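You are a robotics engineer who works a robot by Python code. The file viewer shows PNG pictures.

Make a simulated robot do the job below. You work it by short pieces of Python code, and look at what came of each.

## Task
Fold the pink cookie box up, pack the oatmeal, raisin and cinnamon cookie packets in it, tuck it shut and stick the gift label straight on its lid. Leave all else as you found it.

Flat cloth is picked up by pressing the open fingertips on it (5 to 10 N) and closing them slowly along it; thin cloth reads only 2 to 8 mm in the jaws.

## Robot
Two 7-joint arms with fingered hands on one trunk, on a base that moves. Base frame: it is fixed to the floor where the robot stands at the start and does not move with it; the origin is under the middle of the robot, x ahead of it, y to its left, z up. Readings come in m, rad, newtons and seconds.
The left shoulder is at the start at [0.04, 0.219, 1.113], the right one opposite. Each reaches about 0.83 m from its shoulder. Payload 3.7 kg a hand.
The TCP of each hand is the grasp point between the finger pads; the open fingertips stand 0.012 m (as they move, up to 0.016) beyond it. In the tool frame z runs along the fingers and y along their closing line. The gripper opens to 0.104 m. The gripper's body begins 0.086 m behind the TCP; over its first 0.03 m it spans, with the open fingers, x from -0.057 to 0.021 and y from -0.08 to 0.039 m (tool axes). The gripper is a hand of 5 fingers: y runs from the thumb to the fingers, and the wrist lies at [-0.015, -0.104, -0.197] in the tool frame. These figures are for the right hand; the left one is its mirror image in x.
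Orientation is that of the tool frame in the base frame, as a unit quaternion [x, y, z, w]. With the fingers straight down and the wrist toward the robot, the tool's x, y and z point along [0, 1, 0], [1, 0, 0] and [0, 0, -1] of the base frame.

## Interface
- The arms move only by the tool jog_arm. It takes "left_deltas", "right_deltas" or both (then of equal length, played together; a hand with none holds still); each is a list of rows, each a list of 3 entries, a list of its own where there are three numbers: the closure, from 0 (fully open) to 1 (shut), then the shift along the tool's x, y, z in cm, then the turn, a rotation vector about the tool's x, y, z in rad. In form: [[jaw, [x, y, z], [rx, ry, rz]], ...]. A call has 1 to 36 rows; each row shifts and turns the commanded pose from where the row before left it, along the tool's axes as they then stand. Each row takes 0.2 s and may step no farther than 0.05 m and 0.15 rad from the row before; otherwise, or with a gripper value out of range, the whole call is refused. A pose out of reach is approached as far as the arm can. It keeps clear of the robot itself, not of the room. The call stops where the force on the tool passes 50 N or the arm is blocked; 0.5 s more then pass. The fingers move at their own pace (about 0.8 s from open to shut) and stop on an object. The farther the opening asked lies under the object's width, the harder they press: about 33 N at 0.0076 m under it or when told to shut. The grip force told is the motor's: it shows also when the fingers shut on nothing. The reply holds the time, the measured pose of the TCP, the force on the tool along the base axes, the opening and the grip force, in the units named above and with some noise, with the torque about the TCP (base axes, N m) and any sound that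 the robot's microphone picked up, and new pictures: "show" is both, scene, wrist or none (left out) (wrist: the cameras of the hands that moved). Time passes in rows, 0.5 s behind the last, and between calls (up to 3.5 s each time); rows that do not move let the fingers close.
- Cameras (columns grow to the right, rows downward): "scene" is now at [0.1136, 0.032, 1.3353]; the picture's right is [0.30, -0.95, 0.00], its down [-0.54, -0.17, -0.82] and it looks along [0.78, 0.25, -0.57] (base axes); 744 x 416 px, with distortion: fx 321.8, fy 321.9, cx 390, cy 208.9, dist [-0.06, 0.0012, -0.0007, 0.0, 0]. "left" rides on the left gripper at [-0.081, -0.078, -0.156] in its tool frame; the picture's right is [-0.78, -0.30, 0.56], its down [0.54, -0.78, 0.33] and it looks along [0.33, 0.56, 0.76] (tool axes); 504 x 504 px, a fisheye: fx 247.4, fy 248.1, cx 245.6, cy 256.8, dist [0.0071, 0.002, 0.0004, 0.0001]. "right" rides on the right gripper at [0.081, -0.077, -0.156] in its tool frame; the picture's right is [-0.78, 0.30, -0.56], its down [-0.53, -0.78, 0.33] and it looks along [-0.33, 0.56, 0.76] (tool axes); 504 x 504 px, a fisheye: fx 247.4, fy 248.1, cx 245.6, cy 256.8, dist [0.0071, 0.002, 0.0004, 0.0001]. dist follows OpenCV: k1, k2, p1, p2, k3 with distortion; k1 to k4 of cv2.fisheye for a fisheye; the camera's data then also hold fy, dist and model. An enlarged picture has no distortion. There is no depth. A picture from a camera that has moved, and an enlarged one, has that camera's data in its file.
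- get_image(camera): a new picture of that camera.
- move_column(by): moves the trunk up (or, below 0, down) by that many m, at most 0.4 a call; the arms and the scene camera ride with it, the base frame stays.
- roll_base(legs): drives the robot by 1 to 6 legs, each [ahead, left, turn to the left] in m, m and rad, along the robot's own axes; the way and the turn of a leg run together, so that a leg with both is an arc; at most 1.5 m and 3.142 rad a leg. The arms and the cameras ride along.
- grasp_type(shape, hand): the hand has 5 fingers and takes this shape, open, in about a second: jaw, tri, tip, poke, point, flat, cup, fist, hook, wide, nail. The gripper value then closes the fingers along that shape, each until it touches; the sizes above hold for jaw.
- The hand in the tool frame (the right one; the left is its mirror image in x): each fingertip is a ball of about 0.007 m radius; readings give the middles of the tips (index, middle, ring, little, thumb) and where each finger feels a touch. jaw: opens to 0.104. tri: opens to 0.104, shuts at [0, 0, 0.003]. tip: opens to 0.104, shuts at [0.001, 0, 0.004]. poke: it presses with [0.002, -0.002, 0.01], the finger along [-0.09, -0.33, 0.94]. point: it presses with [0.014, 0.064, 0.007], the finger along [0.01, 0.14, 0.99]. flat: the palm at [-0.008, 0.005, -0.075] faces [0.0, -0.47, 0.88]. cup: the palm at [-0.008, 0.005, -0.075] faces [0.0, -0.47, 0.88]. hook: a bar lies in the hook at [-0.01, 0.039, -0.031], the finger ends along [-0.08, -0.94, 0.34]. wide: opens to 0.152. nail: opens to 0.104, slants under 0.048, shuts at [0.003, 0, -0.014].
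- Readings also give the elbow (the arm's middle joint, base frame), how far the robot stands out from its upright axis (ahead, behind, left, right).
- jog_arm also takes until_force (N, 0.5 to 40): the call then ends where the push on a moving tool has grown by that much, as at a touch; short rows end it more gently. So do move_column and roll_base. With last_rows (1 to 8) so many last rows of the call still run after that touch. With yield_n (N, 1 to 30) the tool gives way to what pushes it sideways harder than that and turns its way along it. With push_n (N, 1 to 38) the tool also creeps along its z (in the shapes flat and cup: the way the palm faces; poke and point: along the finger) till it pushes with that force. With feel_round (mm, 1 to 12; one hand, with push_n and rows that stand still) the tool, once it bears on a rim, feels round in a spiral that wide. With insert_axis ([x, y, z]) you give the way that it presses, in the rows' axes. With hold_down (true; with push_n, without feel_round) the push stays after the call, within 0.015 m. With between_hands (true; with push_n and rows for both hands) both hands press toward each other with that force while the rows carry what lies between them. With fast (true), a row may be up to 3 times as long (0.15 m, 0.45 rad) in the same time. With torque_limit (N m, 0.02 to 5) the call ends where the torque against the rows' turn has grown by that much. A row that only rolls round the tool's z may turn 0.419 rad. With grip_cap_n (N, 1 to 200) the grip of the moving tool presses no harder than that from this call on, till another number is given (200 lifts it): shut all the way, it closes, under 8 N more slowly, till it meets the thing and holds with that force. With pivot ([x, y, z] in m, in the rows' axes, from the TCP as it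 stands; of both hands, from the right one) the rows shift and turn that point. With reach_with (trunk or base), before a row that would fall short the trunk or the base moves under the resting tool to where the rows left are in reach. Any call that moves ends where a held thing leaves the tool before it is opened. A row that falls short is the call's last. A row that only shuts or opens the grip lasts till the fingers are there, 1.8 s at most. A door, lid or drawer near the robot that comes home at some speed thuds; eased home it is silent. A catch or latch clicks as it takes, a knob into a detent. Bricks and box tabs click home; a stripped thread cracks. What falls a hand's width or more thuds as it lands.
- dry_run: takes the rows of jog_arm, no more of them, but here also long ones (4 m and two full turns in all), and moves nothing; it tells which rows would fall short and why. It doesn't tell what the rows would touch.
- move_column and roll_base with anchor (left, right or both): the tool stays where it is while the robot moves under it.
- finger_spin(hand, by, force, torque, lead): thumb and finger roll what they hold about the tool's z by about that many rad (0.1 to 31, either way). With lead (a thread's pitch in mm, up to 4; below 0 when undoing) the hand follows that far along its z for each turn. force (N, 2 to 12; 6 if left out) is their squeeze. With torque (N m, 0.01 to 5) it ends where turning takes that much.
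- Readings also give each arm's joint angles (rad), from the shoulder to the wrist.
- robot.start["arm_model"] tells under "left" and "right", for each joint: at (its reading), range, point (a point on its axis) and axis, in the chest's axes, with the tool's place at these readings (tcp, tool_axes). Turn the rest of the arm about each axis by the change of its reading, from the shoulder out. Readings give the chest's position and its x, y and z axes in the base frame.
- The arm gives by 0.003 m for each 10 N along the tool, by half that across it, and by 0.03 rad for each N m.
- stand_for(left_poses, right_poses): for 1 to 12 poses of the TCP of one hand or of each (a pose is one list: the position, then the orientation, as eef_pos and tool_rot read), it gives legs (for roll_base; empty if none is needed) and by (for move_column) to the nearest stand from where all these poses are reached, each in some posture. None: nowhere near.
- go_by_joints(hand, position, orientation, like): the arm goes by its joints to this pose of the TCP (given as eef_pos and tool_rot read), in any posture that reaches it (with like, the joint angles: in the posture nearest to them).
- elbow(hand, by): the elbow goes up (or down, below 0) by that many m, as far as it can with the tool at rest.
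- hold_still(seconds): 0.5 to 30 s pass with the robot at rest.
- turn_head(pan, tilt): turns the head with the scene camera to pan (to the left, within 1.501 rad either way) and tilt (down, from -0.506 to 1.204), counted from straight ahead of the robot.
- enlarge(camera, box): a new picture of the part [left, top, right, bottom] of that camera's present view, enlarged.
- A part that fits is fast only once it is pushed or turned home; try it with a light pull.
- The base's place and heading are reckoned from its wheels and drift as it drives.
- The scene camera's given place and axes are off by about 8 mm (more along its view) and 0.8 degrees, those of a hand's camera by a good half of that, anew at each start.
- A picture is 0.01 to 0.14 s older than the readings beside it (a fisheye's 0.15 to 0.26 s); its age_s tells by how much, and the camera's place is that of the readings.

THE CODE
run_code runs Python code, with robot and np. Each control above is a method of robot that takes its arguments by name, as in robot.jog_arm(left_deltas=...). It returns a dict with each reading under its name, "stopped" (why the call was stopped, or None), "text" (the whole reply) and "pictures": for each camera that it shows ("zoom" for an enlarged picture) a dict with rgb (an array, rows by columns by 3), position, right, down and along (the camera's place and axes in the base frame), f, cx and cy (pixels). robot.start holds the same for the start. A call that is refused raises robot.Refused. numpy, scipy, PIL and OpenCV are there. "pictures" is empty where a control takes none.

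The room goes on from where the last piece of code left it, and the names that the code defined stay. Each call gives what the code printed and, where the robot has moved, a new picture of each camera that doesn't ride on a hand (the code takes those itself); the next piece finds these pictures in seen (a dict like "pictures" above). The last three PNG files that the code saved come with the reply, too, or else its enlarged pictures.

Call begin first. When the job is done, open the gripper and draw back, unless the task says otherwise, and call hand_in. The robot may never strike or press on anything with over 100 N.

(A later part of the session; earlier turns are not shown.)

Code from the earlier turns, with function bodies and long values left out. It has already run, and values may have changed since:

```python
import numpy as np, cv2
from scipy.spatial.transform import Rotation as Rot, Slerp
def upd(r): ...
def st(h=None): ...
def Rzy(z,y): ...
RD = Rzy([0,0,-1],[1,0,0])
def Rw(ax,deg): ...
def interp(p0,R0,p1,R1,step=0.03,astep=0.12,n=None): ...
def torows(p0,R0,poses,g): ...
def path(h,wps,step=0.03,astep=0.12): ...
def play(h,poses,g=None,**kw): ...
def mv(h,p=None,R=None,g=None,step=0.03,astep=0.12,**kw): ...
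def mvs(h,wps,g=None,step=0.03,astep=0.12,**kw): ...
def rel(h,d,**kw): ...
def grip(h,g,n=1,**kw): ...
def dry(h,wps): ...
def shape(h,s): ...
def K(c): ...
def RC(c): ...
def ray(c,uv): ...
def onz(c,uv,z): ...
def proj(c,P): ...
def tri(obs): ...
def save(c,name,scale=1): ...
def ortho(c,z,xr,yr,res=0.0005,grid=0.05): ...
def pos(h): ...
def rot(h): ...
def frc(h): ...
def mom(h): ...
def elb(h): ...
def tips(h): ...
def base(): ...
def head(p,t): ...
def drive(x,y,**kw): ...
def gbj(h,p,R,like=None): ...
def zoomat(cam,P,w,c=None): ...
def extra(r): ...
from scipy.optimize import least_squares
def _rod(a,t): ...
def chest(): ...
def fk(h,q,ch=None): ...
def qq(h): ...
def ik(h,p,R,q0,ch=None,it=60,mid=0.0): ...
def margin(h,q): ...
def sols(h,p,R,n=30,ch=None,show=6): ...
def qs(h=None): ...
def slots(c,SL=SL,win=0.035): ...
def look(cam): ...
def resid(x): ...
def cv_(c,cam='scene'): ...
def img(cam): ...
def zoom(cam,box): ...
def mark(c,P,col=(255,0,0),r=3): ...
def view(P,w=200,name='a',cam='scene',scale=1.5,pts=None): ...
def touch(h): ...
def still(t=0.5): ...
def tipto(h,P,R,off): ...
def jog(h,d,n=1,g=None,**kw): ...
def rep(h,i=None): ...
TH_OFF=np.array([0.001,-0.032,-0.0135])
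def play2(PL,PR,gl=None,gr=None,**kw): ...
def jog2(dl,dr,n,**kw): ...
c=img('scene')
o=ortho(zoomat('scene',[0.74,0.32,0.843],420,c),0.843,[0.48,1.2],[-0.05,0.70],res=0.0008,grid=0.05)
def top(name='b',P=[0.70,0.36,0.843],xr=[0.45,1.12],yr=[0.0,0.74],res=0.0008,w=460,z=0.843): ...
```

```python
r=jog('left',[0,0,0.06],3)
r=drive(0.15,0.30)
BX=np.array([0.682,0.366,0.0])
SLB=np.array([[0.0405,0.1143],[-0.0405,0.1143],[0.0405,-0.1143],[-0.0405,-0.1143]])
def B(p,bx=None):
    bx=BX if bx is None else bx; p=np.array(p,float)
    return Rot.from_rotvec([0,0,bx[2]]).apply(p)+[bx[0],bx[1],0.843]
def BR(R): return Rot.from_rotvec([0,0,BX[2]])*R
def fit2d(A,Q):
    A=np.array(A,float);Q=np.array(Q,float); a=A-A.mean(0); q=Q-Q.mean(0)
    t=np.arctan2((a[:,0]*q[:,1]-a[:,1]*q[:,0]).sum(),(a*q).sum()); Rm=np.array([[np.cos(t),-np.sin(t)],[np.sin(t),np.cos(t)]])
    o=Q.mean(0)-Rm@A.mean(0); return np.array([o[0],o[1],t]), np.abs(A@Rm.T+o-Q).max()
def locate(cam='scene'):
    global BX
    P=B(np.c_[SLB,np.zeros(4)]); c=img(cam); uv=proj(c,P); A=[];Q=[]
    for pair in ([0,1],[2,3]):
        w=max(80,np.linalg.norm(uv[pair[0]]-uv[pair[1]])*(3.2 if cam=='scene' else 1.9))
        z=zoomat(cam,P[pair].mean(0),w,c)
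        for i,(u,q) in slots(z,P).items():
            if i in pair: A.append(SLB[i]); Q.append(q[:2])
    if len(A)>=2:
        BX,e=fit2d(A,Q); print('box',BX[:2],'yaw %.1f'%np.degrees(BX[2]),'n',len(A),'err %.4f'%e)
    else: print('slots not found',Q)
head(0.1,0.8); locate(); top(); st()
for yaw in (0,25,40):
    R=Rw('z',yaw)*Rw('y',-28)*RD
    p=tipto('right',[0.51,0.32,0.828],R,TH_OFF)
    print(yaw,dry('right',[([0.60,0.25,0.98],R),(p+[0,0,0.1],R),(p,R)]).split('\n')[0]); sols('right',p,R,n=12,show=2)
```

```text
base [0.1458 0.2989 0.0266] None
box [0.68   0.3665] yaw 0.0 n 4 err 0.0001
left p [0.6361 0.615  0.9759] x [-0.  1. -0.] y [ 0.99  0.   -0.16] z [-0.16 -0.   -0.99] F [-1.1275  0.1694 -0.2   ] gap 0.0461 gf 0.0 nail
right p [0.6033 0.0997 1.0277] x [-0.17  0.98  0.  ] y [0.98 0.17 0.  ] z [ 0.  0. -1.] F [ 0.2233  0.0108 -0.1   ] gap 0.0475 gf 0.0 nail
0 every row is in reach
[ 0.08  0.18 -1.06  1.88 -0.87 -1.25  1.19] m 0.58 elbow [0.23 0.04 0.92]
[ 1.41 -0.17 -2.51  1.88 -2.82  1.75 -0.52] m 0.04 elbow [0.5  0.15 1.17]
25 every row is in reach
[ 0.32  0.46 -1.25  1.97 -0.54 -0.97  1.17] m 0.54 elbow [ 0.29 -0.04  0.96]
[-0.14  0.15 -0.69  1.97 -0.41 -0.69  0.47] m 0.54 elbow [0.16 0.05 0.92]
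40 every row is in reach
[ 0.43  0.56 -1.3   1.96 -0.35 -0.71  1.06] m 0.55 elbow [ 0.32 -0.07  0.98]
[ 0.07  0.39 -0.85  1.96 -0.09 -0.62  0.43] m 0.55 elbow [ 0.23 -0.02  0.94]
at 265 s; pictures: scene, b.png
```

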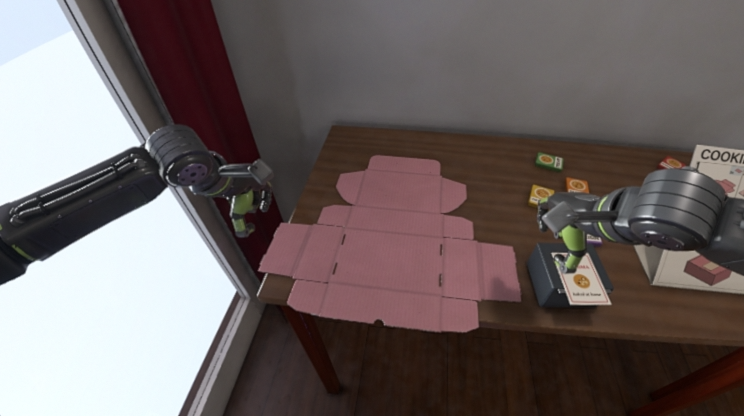

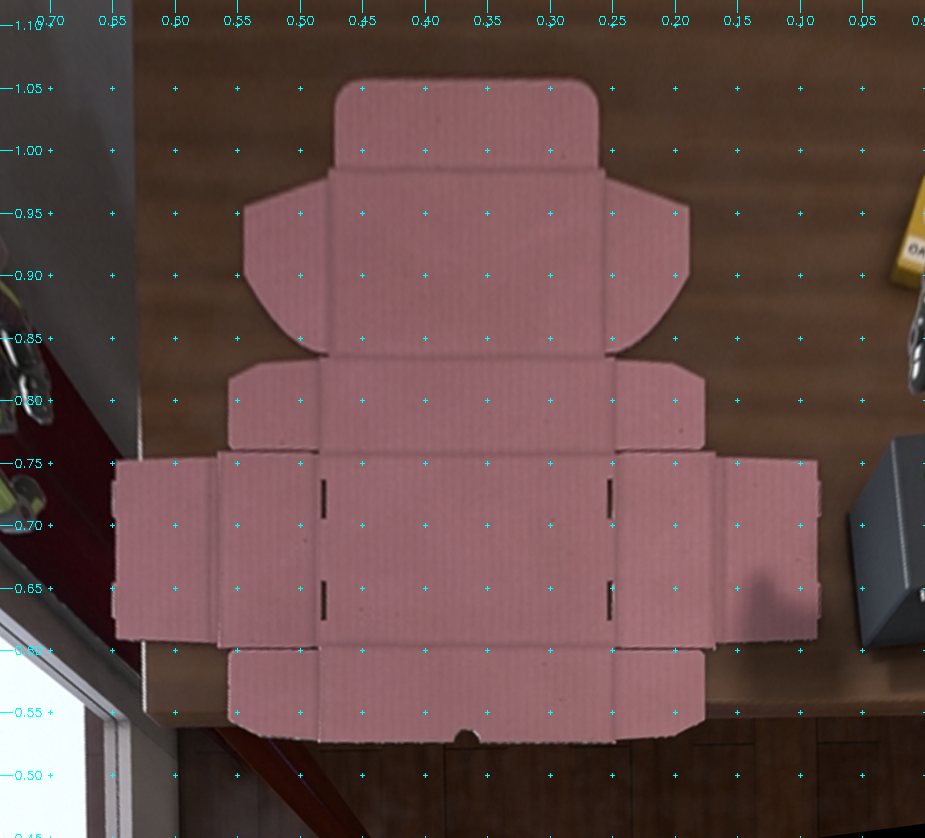

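```python
shape('left','tip'); grip('left',0.3)
RLs=Rw('z',-85)*RD
P=B([0.005,0.06,0.011])
print(dry('left',[(P+[0,0,0.1],RLs),(P,RLs)]).split('\n')[0])
r=mvs('left',[(P+[0,0,0.1],RLs),(P+[0,0,0.008],RLs)])
r=grip('left',0.3,n=8,push_n=12,hold_down=True); rep('left'); qs('left')
RF=Rw('z',10)*Rw('y',-28)*RD
p=tipto('right',[0.503,0.295,0.829],RF,TH_OFF)
r=mvs('right',[([0.58,0.25,1.0],Rw('z',10)*RD),(p+[0,0,0.10],RF),(p,RF)]); rep('right'); qs('right')
r=mv('right',tipto('right',[0.535,0.295,0.829],RF,TH_OFF),RF,step=0.006,until_force=4); rep('right')
save(img('right'),'a',2)
```

```text
every row is in reach
left p [0.6841 0.4279 0.8545] F [-1.8  2.9 12.5] tip [[0.6884, 0.3856, 0.85], [0.6805, 0.472, 0.8511]] left: [[-0.0035, 0.0468, 0.0111], -, -, -, [-0.0043, -0.0498, 0.0108]]
left [ 1.047  0.497 -1.21   1.105  1.7   -1.107 -1.127] elbow [0.4303 0.6614 1.095 ]
right p [0.5389 0.3019 0.832 ] F [ 0.2 -0.6  1.2] tip [[0.559, 0.3065, 0.8585], [0.5038, 0.2961, 0.8307]] 
right [ 0.97   0.368 -2.03   1.991 -0.358 -1.602  1.902] elbow [ 0.4398 -0.0082  1.0548]
right p [0.5692 0.2991 0.8323] F [ 0.2  0.6 -0.7] tip [[0.5894, 0.3036, 0.8588], [0.5342, 0.2931, 0.8309]]
at 280 s; pictures: scene, a.png
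```

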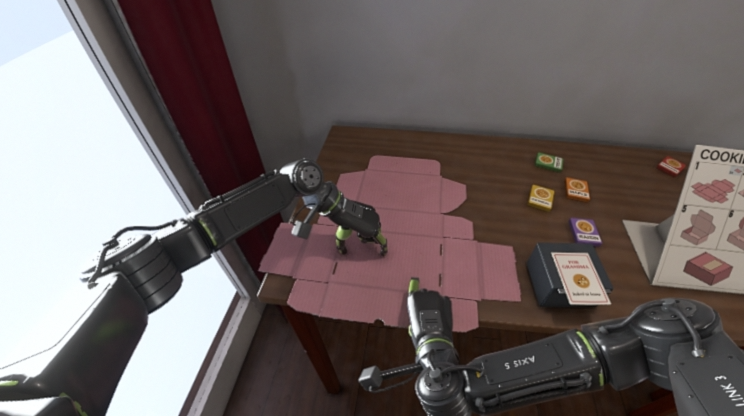

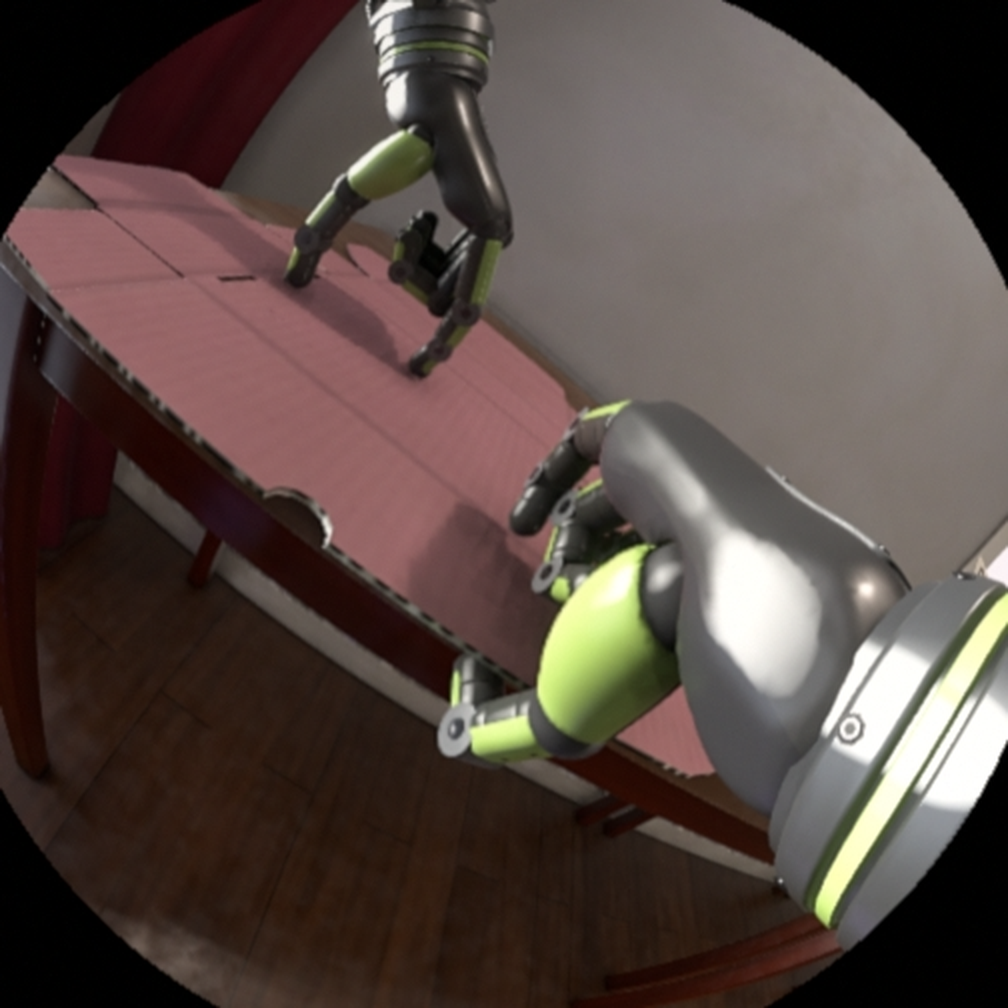

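```python
def arcF(th,r=0.067,d=0.009,y=-0.072):
    t=np.radians(th); return B([-0.0765-r*np.cos(t)-d*np.sin(t),y,-0.0015+r*np.sin(t)-d*np.cos(t)])
def RFt(th): return Rw('z',10)*Rw('y',-28+min(th,120)*0.15)*RD
def foldF(a0,a1,n,**kw):
    return play('right',[(tipto('right',arcF(t),RFt(t),TH_OFF),RFt(t)) for t in np.linspace(a0,a1,n)],**kw)
still(1); f0=frc('right'); print(f0)
foldF(0,20,5); still(1); rep('right')
foldF(25,45,4); still(1); rep('right'); z=view(B([-0.07,0,0.03]),300,'a')
foldF(52,90,6); still(1); rep('right'); rep('left'); z=view(B([-0.07,0,0.03]),300,'b'); save(img('right'),'c',1.6)
```

```text
[-1.2594  0.1183 -0.7   ]
right p [0.5729 0.3003 0.8547] F [-1.  -2.4 -3.7] tip [[0.5943, 0.3051, 0.8801], [0.539, 0.2957, 0.8547]] right: [-, -, -, -, [0.0008, -0.0268, -0.0189]]
right p [0.5854 0.2988 0.8807] F [-1.1 -0.5 -4.3] tip [[0.6086, 0.3041, 0.9044], [0.5517, 0.2935, 0.8839]] right: [-, -, -, -, [0.001, -0.0255, -0.0186]]
right p [0.6291 0.2996 0.9069] F [-2.8 -1.1 -0.6] tip [[0.6549, 0.3052, 0.9277], [0.596, 0.2946, 0.914]] right: [-, -, -, -, [-0.0006, -0.0252, -0.0147]]
left p [0.6872 0.4278 0.8533] F [ 1.2 -2.  12.8] tip [[0.6914, 0.3853, 0.8493], [0.6807, 0.4714, 0.8506]] left: [[-0.0032, 0.0474, 0.0114], -, -, -, [-0.0031, -0.0495, 0.0117]]
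at 288 s; pictures: scene, a.png, b.png, c.png
```

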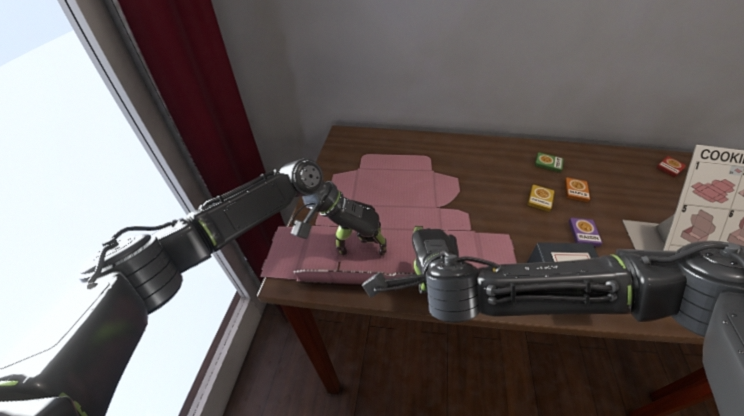

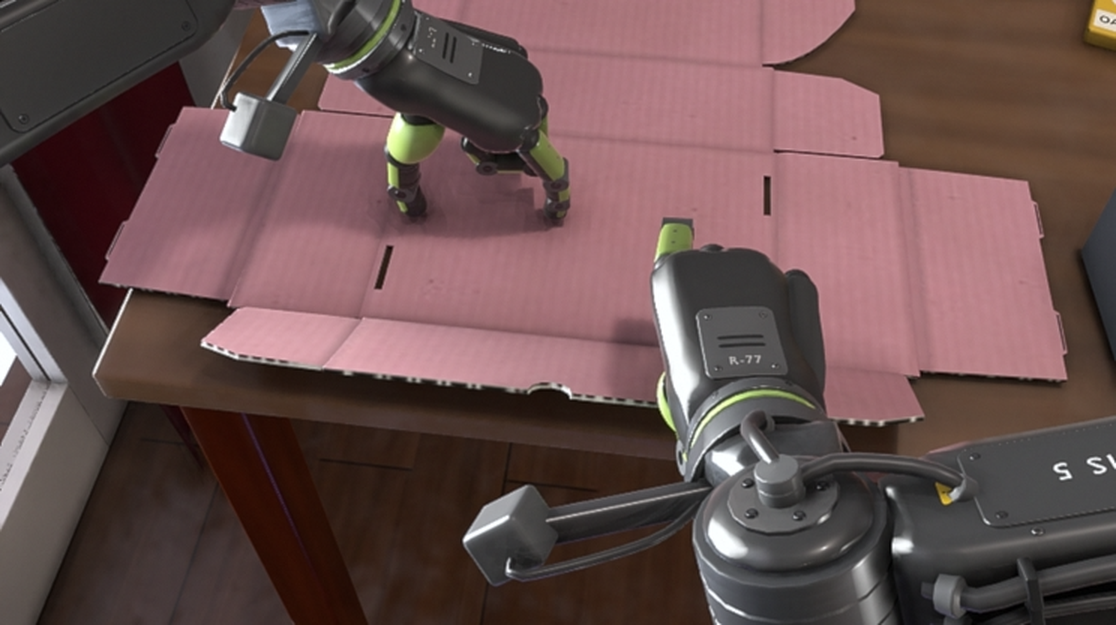

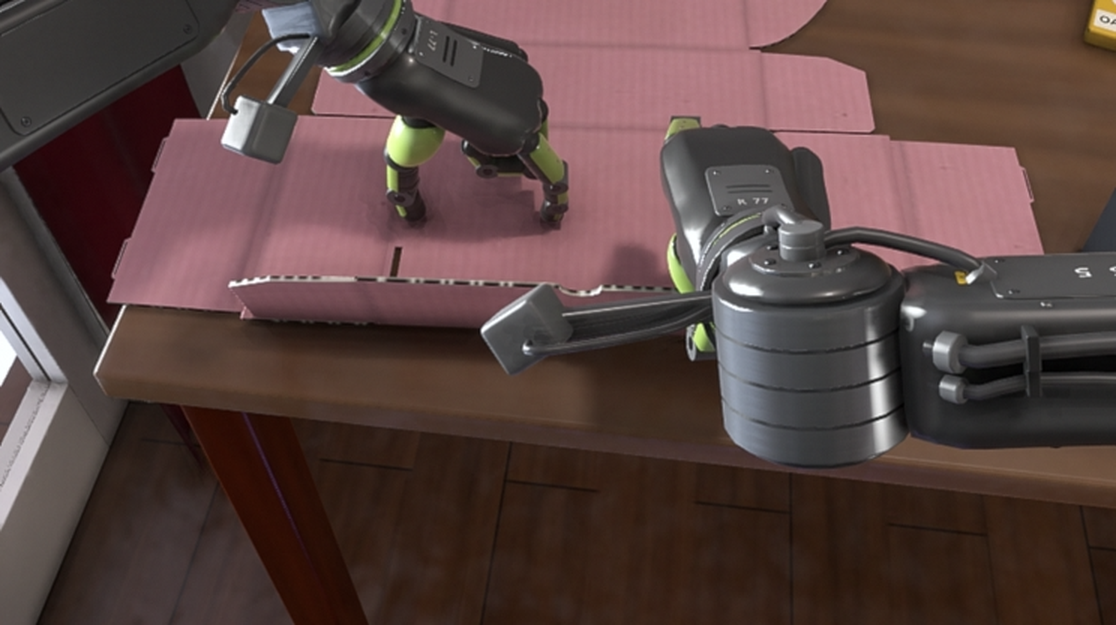

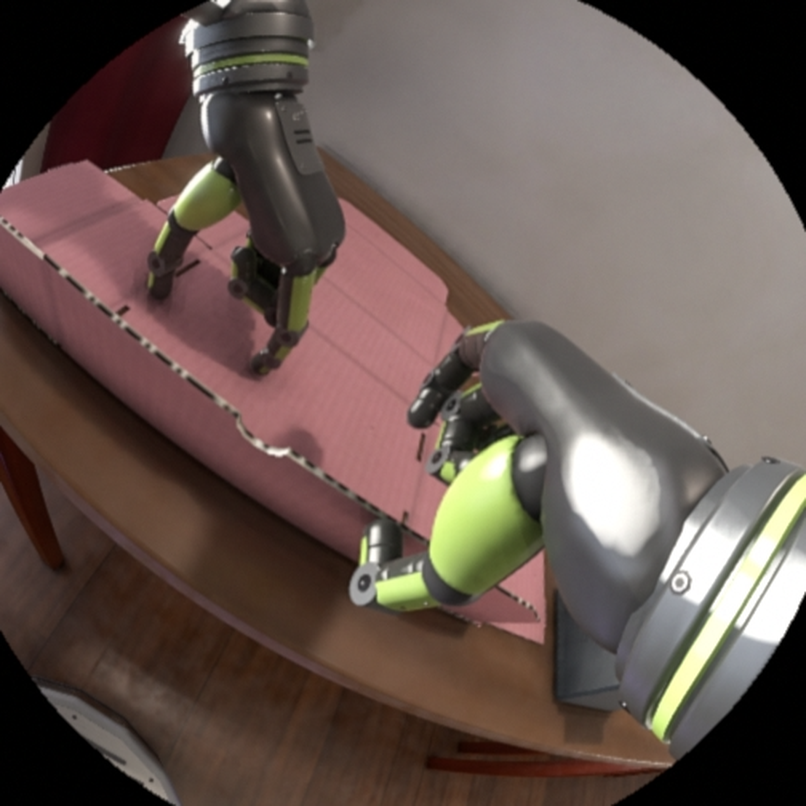

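```python
cR=img('right'); cS=zoomat('scene',B([-0.07,0,0.03]),300)
print('held',tri([(cR,np.array([270,452])/1.6),(cS,np.array([585,294])/1.5)]))
r=jog('right',[-0.04,0,-0.015],5); still(1.5); rep('right')
r=jog('right',[-0.02,0,0.0],2)
cR=img('right'); save(cR,'c',1.6); cS=view(B([-0.07,0,0.03]),300,'a'); cL=img('left'); save(cL,'b',1.6)
```

```text
held (array([0.5759, 0.3491, 0.9408]), array([0.001, 0.001]))
right p [0.5863 0.2994 0.8912] F [-0.  -0.9  0.5] tip [[0.6121, 0.305, 0.912], [0.5531, 0.2944, 0.8983]]
at 292 s; pictures: scene, c.png, a.png, b.png
```

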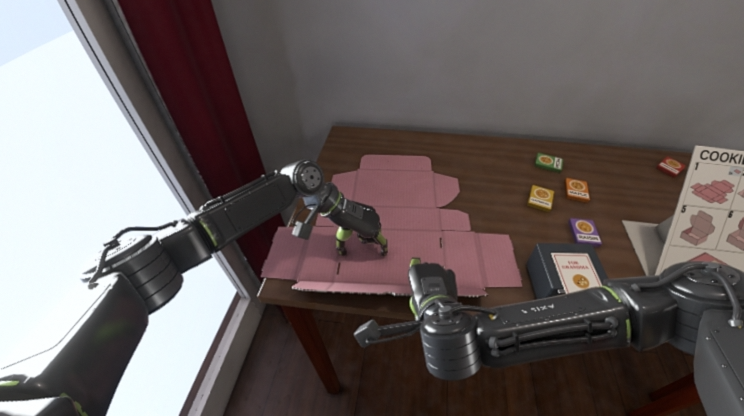

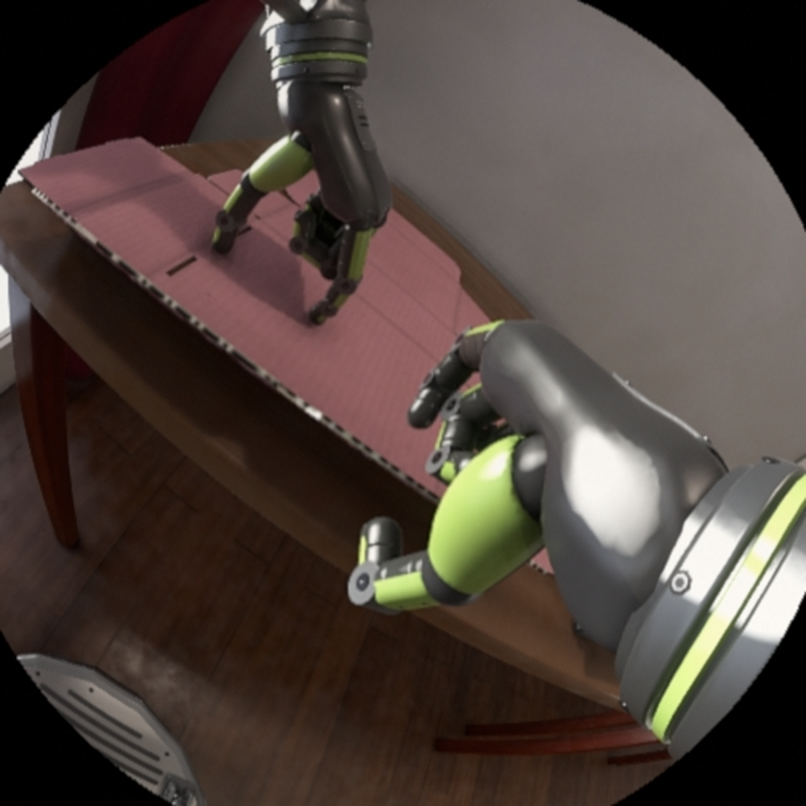

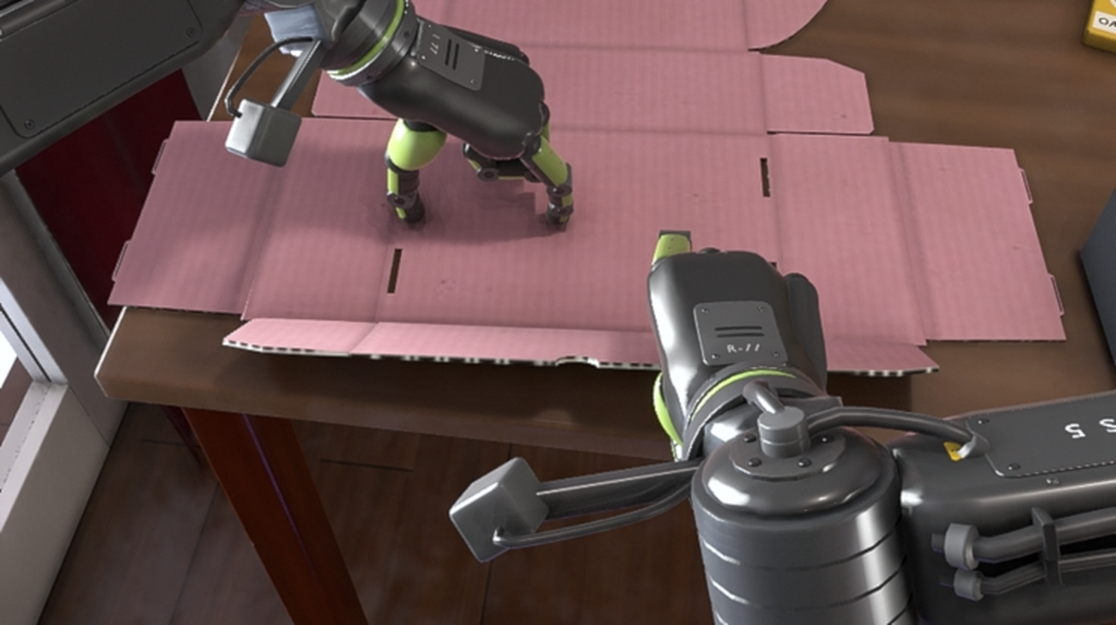

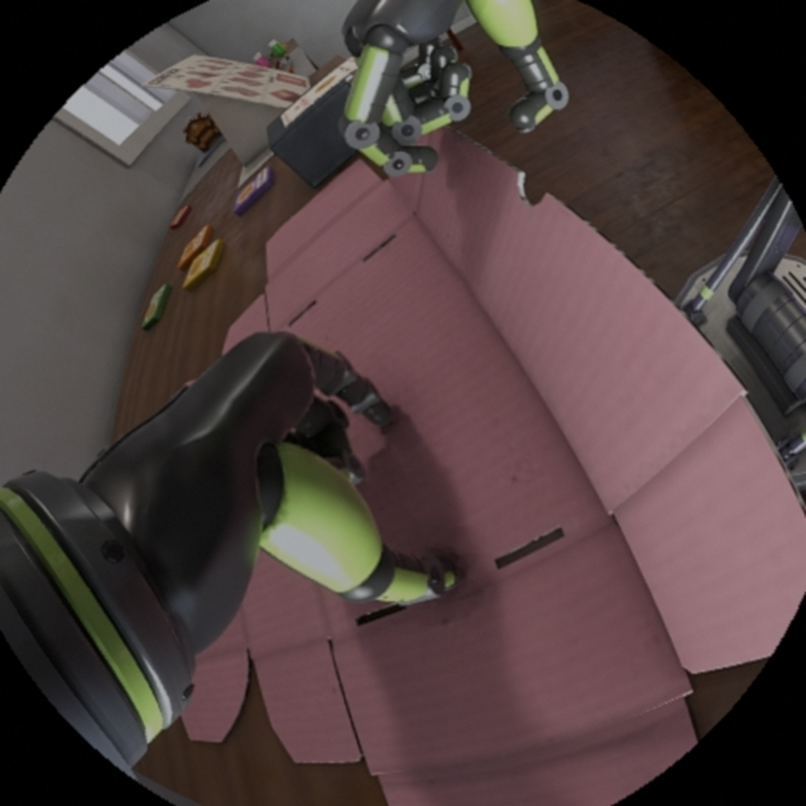

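```python
helper5 = r'''
ANG=dict(F=0,FL=0,FR=0,K=0,KL=0,KR=0,D=0,DL=0,DR=0,T=0,L=0,L1=0,L2=0,R=0,R1=0,R2=0)
# panel: parent, hinge point (flat), outward direction (flat), outline (flat coords)
def _mir(P): return [(x,-y) for x,y in P]
_fl=[(-0.0795,0.118),(-0.0795,0.190),(-0.136,0.190),(-0.148,0.166),(-0.152,0.118)]
_kl=[(0.0795,0.118),(0.0795,0.190),(0.136,0.190),(0.148,0.166),(0.152,0.118)]
_dl=[(0.156,0.110),(0.160,0.130),(0.185,0.158),(0.219,0.178),(0.273,0.178),(0.297,0.110)]
_l=[(-0.0775,0.120),(-0.0775,0.199),(0.0775,0.199),(0.0775,0.120)]
_l1=[(-0.073,0.199),(-0.073,0.207),(0.073,0.207),(0.073,0.199)]
_l2=[(-0.073,0.207),(-0.071,0.2805),(-0.055,0.2805),(-0.054,0.284),(-0.027,0.284),(-0.026,0.2805),(0.026,0.2805),(0.027,0.284),(0.054,0.284),(0.055,0.2805),(0.071,0.2805),(0.073,0.207)]
PAN={'B':(None,None,None,[(-0.0765,-0.12),(-0.0765,0.12),(0.0765,0.12),(0.0765,-0.12)]),
'F':('B',(-0.0765,0),(-1,0),[(-0.0765,-0.118),(-0.1545,-0.118),(-0.1545,-0.01),(-0.1445,0),(-0.1545,0.01),(-0.1545,0.118),(-0.0765,0.118)]),
'FL':('F',(0,0.118),(0,1),_fl),'FR':('F',(0,-0.118),(0,-1),_mir(_fl)),
'K':('B',(0.0765,0),(1,0),[(0.0765,-0.118),(0.1545,-0.118),(0.1545,0.118),(0.0765,0.118)]),
'KL':('K',(0,0.118),(0,1),_kl),'KR':('K',(0,-0.118),(0,-1),_mir(_kl)),
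'D':('K',(0.1545,0),(1,0),[(0.1545,-0.110),(0.3035,-0.110),(0.3035,0.110),(0.1545,0.110)]),
'DL':('D',(0,0.110),(0,1),_dl),'DR':('D',(0,-0.110),(0,-1),_mir(_dl)),
'T':('D',(0.3035,0),(1,0),[(0.3035,-0.105),(0.355,-0.105),(0.370,-0.099),(0.3765,-0.084),(0.3765,0.084),(0.370,0.099),(0.355,0.105),(0.3035,0.105)]),
'L':('B',(0,0.120),(0,1),_l),'L1':('L',(0,0.199),(0,1),_l1),'L2':('L1',(0,0.207),(0,1),_l2),
'R':('B',(0,-0.120),(0,-1),_mir(_l)),'R1':('R',(0,-0.199),(0,-1),_mir(_l1)),'R2':('R1',(0,-0.207),(0,-1),_mir(_l2))}
def PP(name,pts,ang=None,bx=None,n=0.0):
    """flat-blank coords (x,y) on panel name, n = offset to the inner side from mid-plane -> world"""
    a=dict(ANG); a.update(ang or {}); one=np.ndim(pts)==1
    P=np.array(pts,float).reshape(-1,2); P=np.c_[P,np.full(len(P),n)]
    while name!='B':
        par,h,d,_=PAN[name]; h=np.array([h[0],h[1],0.]); ax=np.cross([d[0],d[1],0],[0,0,1.])
        P=(P-h)@_rod(ax,np.radians(a[name])).T+h; name=par
    P=B(P-[0,0,0.0015],bx)
    return P[0] if one else P
def overlay(c,name,scale=1.5,ang=None,only=None,pts=None):
    a=cv2.resize(np.ascontiguousarray(c['rgb']),None,fx=scale,fy=scale,interpolation=cv2.INTER_CUBIC)
    for k,(par,h,d,o) in PAN.items():
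        if only and k not in only: continue
        o=np.array(o+[o[0]]); oo=np.concatenate([np.linspace(o[i],o[i+1],6) for i in range(len(o)-1)])
        uv=(proj(c,PP(k,oo,ang))+0.5)*scale-0.5
        cv2.polylines(a,[np.round(uv*16).astype(np.int32)],False,(0,255,255),1,cv2.LINE_AA,4)
    if pts is not None:
        for p_ in (proj(c,pts)+0.5)*scale-0.5: cv2.circle(a,(int(p_[0]),int(p_[1])),3,(255,0,0),-1)
    save(a,name)
def fitang(obs,names,posefit=False,set_=True):
    """obs: (cam, uv, panel, flatxy)"""
    global BX
    def f(x):
        ang=dict(zip(names,x)); bx=BX+x[len(names):]*[0.001,0.001,0.01] if posefit else BX
        return np.concatenate([np.cross(PP(pn,xy,ang,bx)-c['position'],ray(c,uv)[0])*1000 for c,uv,pn,xy in obs])
    s=least_squares(f,np.r_[[ANG[n] for n in names],np.zeros(3 if posefit else 0)].astype(float))
    if set_:
        ANG.update({n:round(float(v),1) for n,v in zip(names,s.x)})
        if posefit: BX=BX+s.x[len(names):]*[0.001,0.001,0.01]
    print({n:round(float(v),1) for n,v in zip(names,s.x)},'box',BX[:2],'yaw %.1f'%np.degrees(BX[2]),'res mm',np.linalg.norm(s.fun.reshape(-1,3),axis=1).round(1))
def U(u,v,s=1.5): return ((u+0.5)/s-0.5,(v+0.5)/s-0.5)
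'''
open('helper5.py','w').write(helper5); exec(helper5)
ANG['F']=45
fitang([(cS,U(394,271),'B',(-0.0405,0.1143)),(cS,U(765,177),'B',(0.0405,-0.1143)),(cS,U(1063,340),'R2',(-0.071,-0.2805)),(cS,U(110,302),'L2',(-0.071,0.2805)),(cL,U(745,393,1.6),'F',(-0.1545,0.118)),(cL,U(547,194,1.6),'F',(-0.1545,0.01)),(cL,U(530,548,1.6),'B',(-0.0405,0.1143))],['F'],True)
overlay(cS,'a'); overlay(cL,'b',2)
```

```text
{'F': 47.3} box [0.6924 0.3636] yaw 5.1 res mm [0.7 0.6 1.3 1.4 0.2 0.7 1.9]
at 292 s; pictures: a.png, b.png
```

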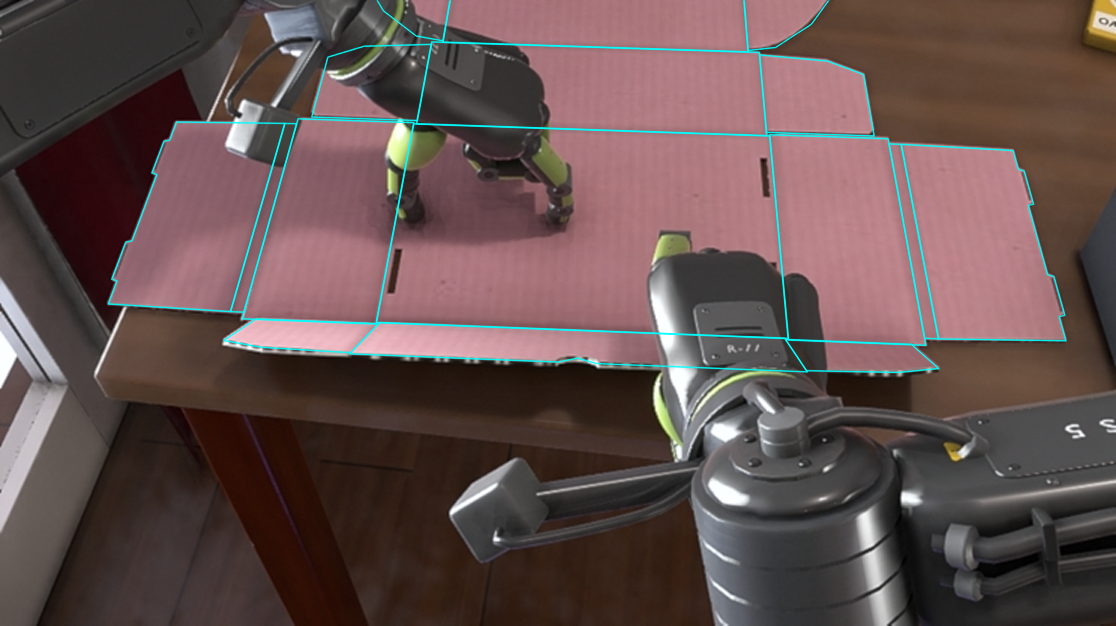

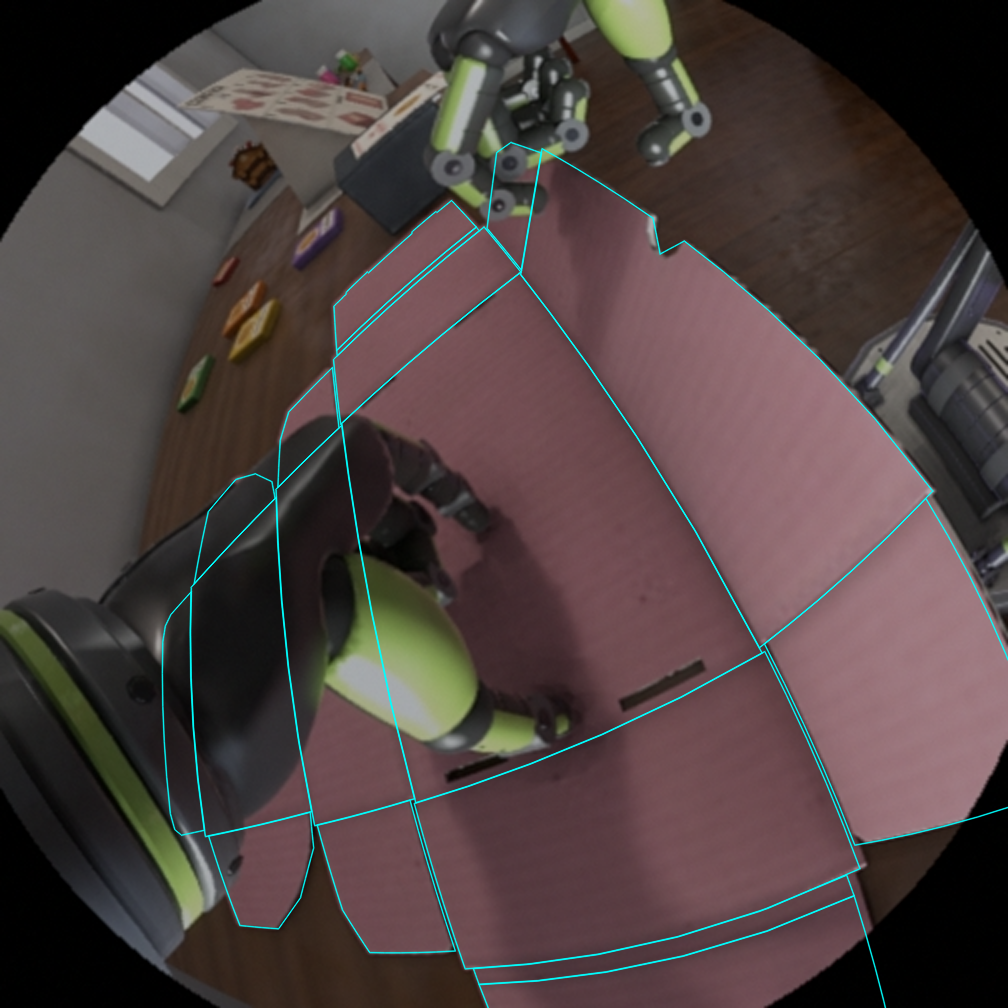

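```python
r=grip('left',0.3,n=6,push_n=25,hold_down=True); rep('left')
def arcF(th,r=0.066,d=0.009,y=-0.055):
    t=np.radians(th); return B([-0.0765-r*np.cos(t)-d*np.sin(t),y,-0.0015+r*np.sin(t)-d*np.cos(t)])
r=mv('right',tipto('right',arcF(35),RFt(35),TH_OFF)+[-0.01,0,0],RFt(35))
foldF(40,90,8); still(0.5); rep('right'); rep('left')
foldF(95,116,5); still(1); rep('right'); rep('left')
cS=zoomat('scene',B([-0.03,0,0.03]),300); cL=img('left')
overlay(cS,'a',ang={'F':116}); overlay(cL,'b',2,ang={'F':116},only=['B','F','FL','FR'])
```

```text
left p [0.6852 0.4247 0.854 ] F [-3.4  0.2 26.3] tip [[0.6889, 0.3816, 0.8495], [0.6792, 0.4709, 0.8513]] left: [[-0.0026, 0.0476, 0.0108], -, -, -, [-0.0032, -0.0512, 0.0114]]
right p [0.6477 0.3065 0.902 ] F [-3.9 -1.8 -1.1] tip [[0.6734, 0.312, 0.9229], [0.6156, 0.3014, 0.9085]] right: [-, -, -, -, [-0.002, -0.0255, -0.0071]]
left p [0.6867 0.4258 0.8542] F [-3.4  2.2 22.9] tip [[0.6913, 0.3813, 0.8506], [0.68, 0.4703, 0.8509]] left: [[-0.0026, 0.049, 0.0108], -, -, -, [-0.0046, -0.05, 0.011]]
right p [0.6771 0.3084 0.901 ] F [-3.3  1.7  0.8] tip [[0.7042, 0.3142, 0.92], [0.6438, 0.3034, 0.9094]] right: [-, -, -, -, [-0.0024, -0.0256, -0.0067]]
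left p [0.6867 0.4256 0.8543] F [-2.1 -0.2 25. ] tip [[0.6915, 0.3811, 0.8505], [0.6799, 0.4701, 0.8512]] left: [[-0.003, 0.0473, 0.0111], -, -, -, [-0.004, -0.05, 0.0108]]
at 301 s; pictures: scene, a.png, b.png
```

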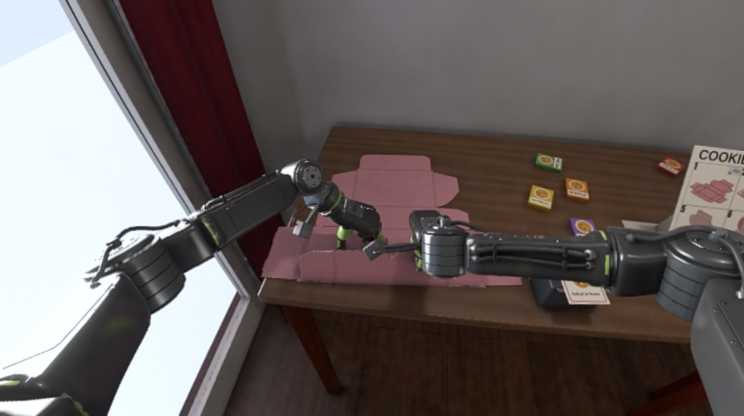

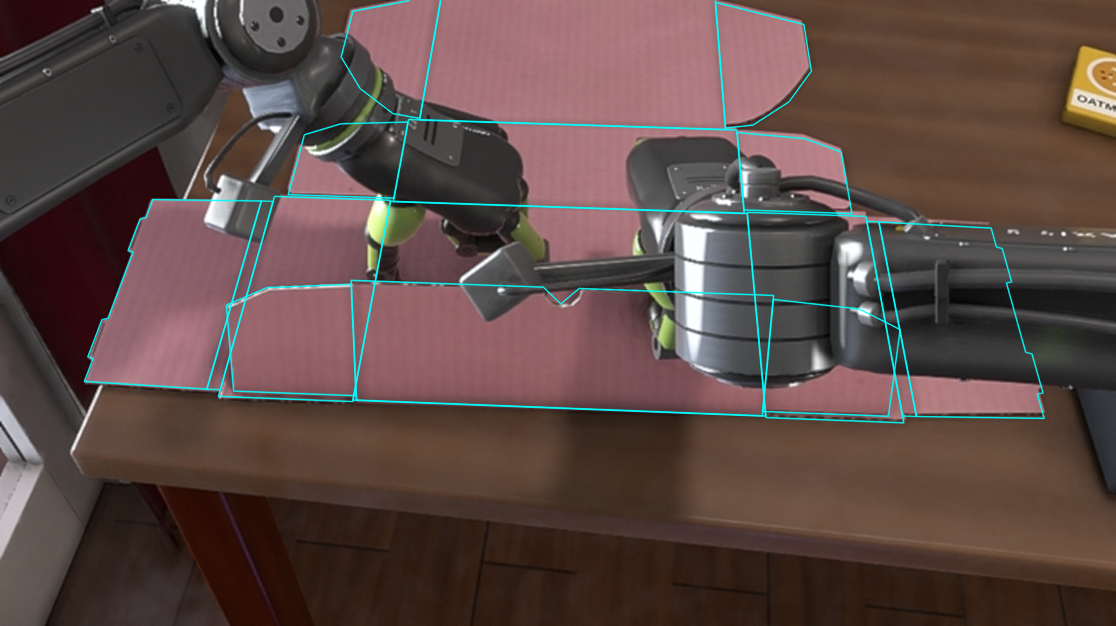

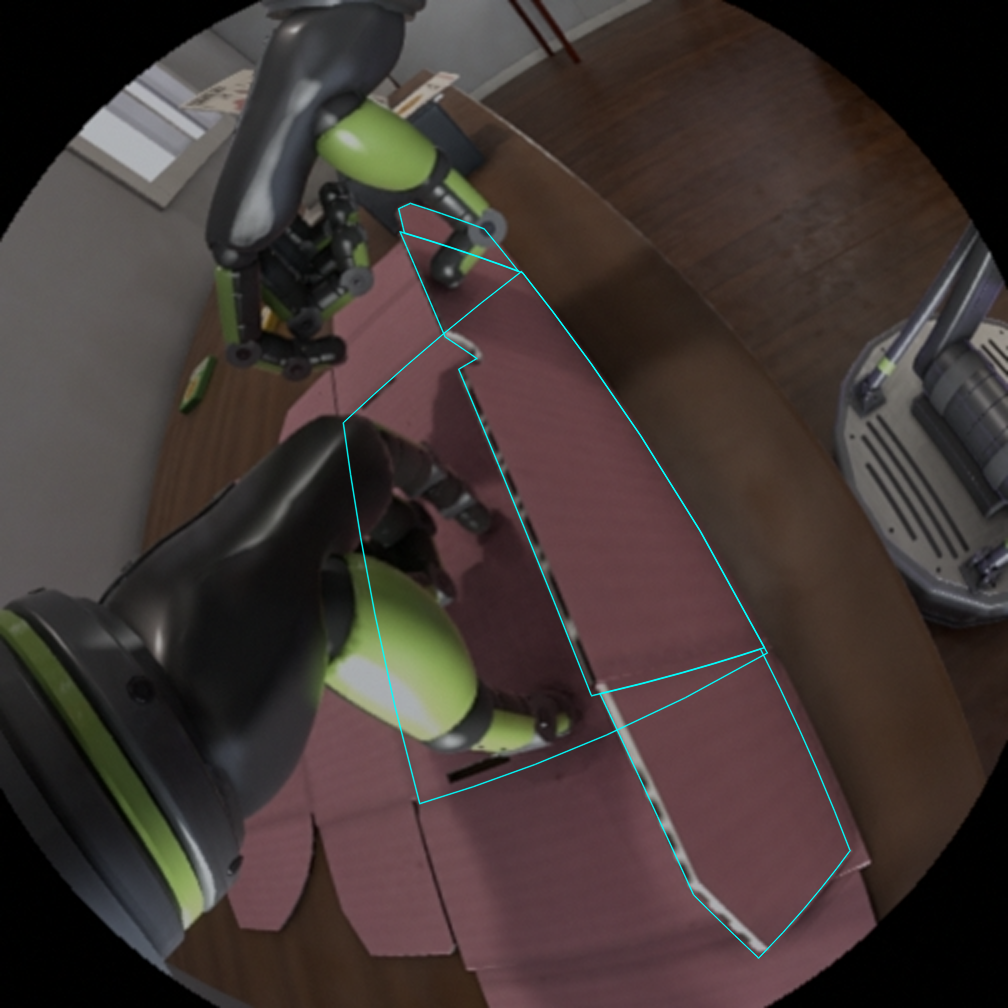

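```python
fitang([(cL,U(601,686,2),'F',(-0.1545,0.118))],['F'])
foldF(110,72,6); r=jog('right',[-0.01,0,0.0],1)
cL=img('left'); overlay(cL,'a',2,ang={'F':86},only=['B','F'])
still(10)
cL2=img('left'); overlay(cL2,'b',2,ang={'F':86},only=['B','F'])
```

```text
{'F': 113.2} box [0.6924 0.3636] yaw 5.1 res mm [0.5]
at 313 s; pictures: scene, a.png, b.png
```

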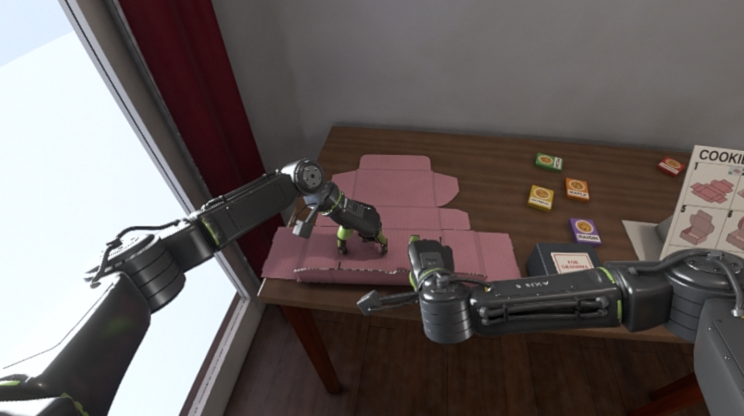

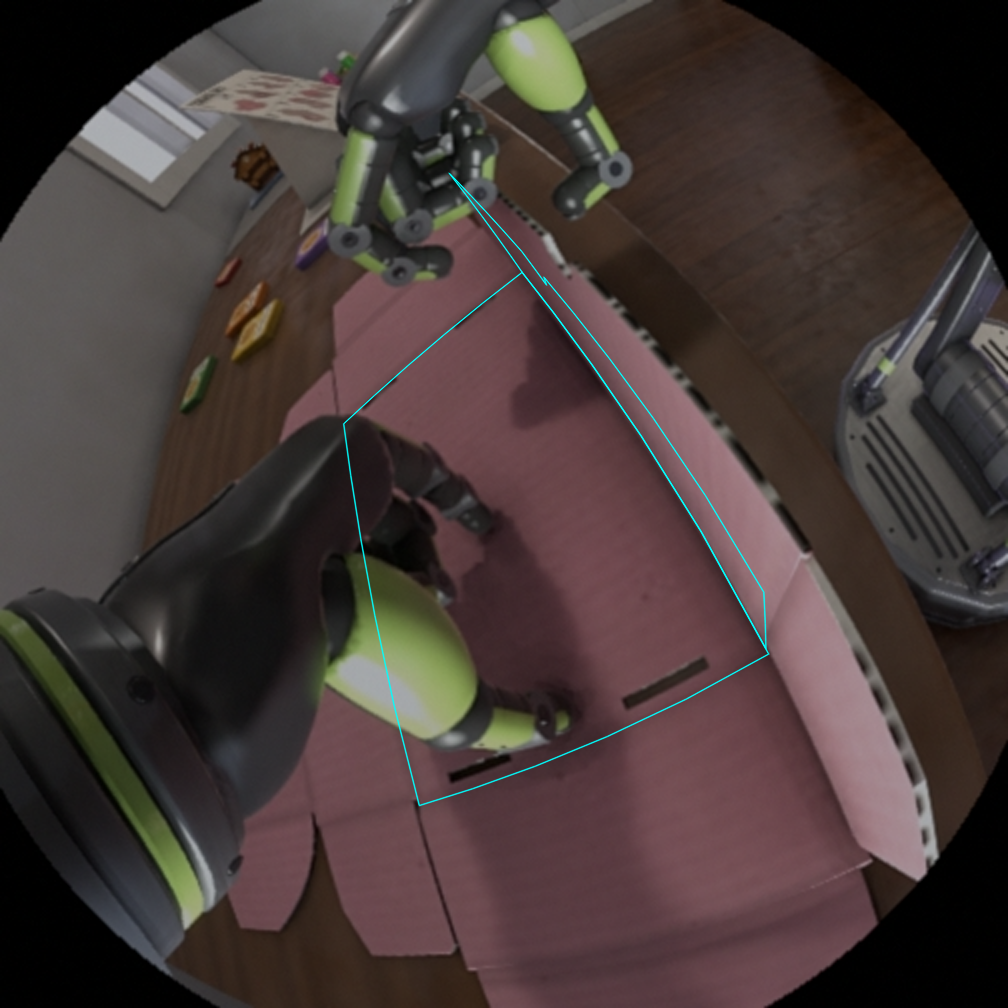

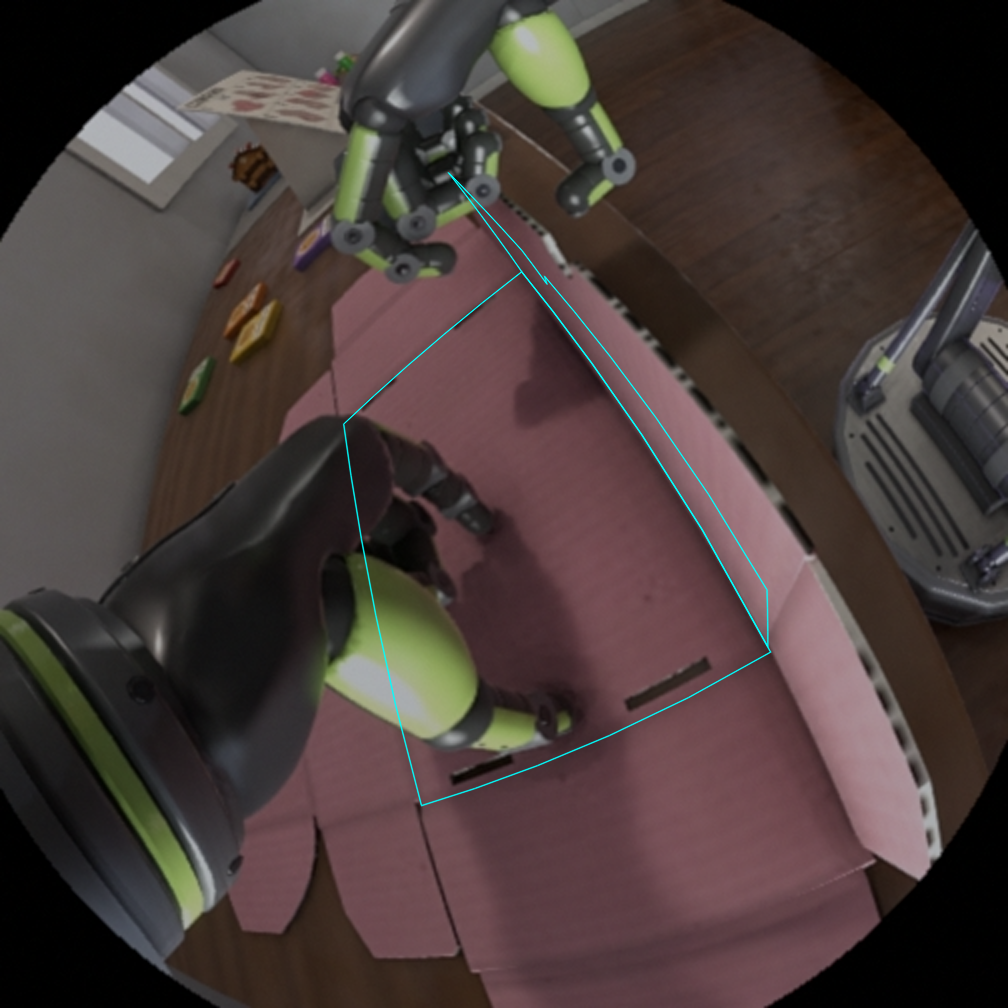

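```python
fitang([(cL2,U(806,556,2),'F',(-0.1545,0.118))],['F'])
foldF(76,116,8); foldF(120,130,3); still(1); rep('right')
cL=img('left'); overlay(cL,'a',2,ang={'F':127},only=['B','F'])
foldF(124,78,7); r=jog('right',[-0.01,0,0.0],1)
cL2=img('left'); overlay(cL2,'b',2,ang={'F':88},only=['B','F'])
```

```text
{'F': 79.2} box [0.6924 0.3636] yaw 5.1 res mm [1.4]
right p [0.6884 0.3075 0.8921] F [-4.8  0.   0.1] tip [[0.7158, 0.3134, 0.9108], [0.6555, 0.3031, 0.9016]] right: [-, -, -, -, [-0.0018, -0.0263, -0.0054]]
at 319 s; pictures: scene, a.png, b.png
```

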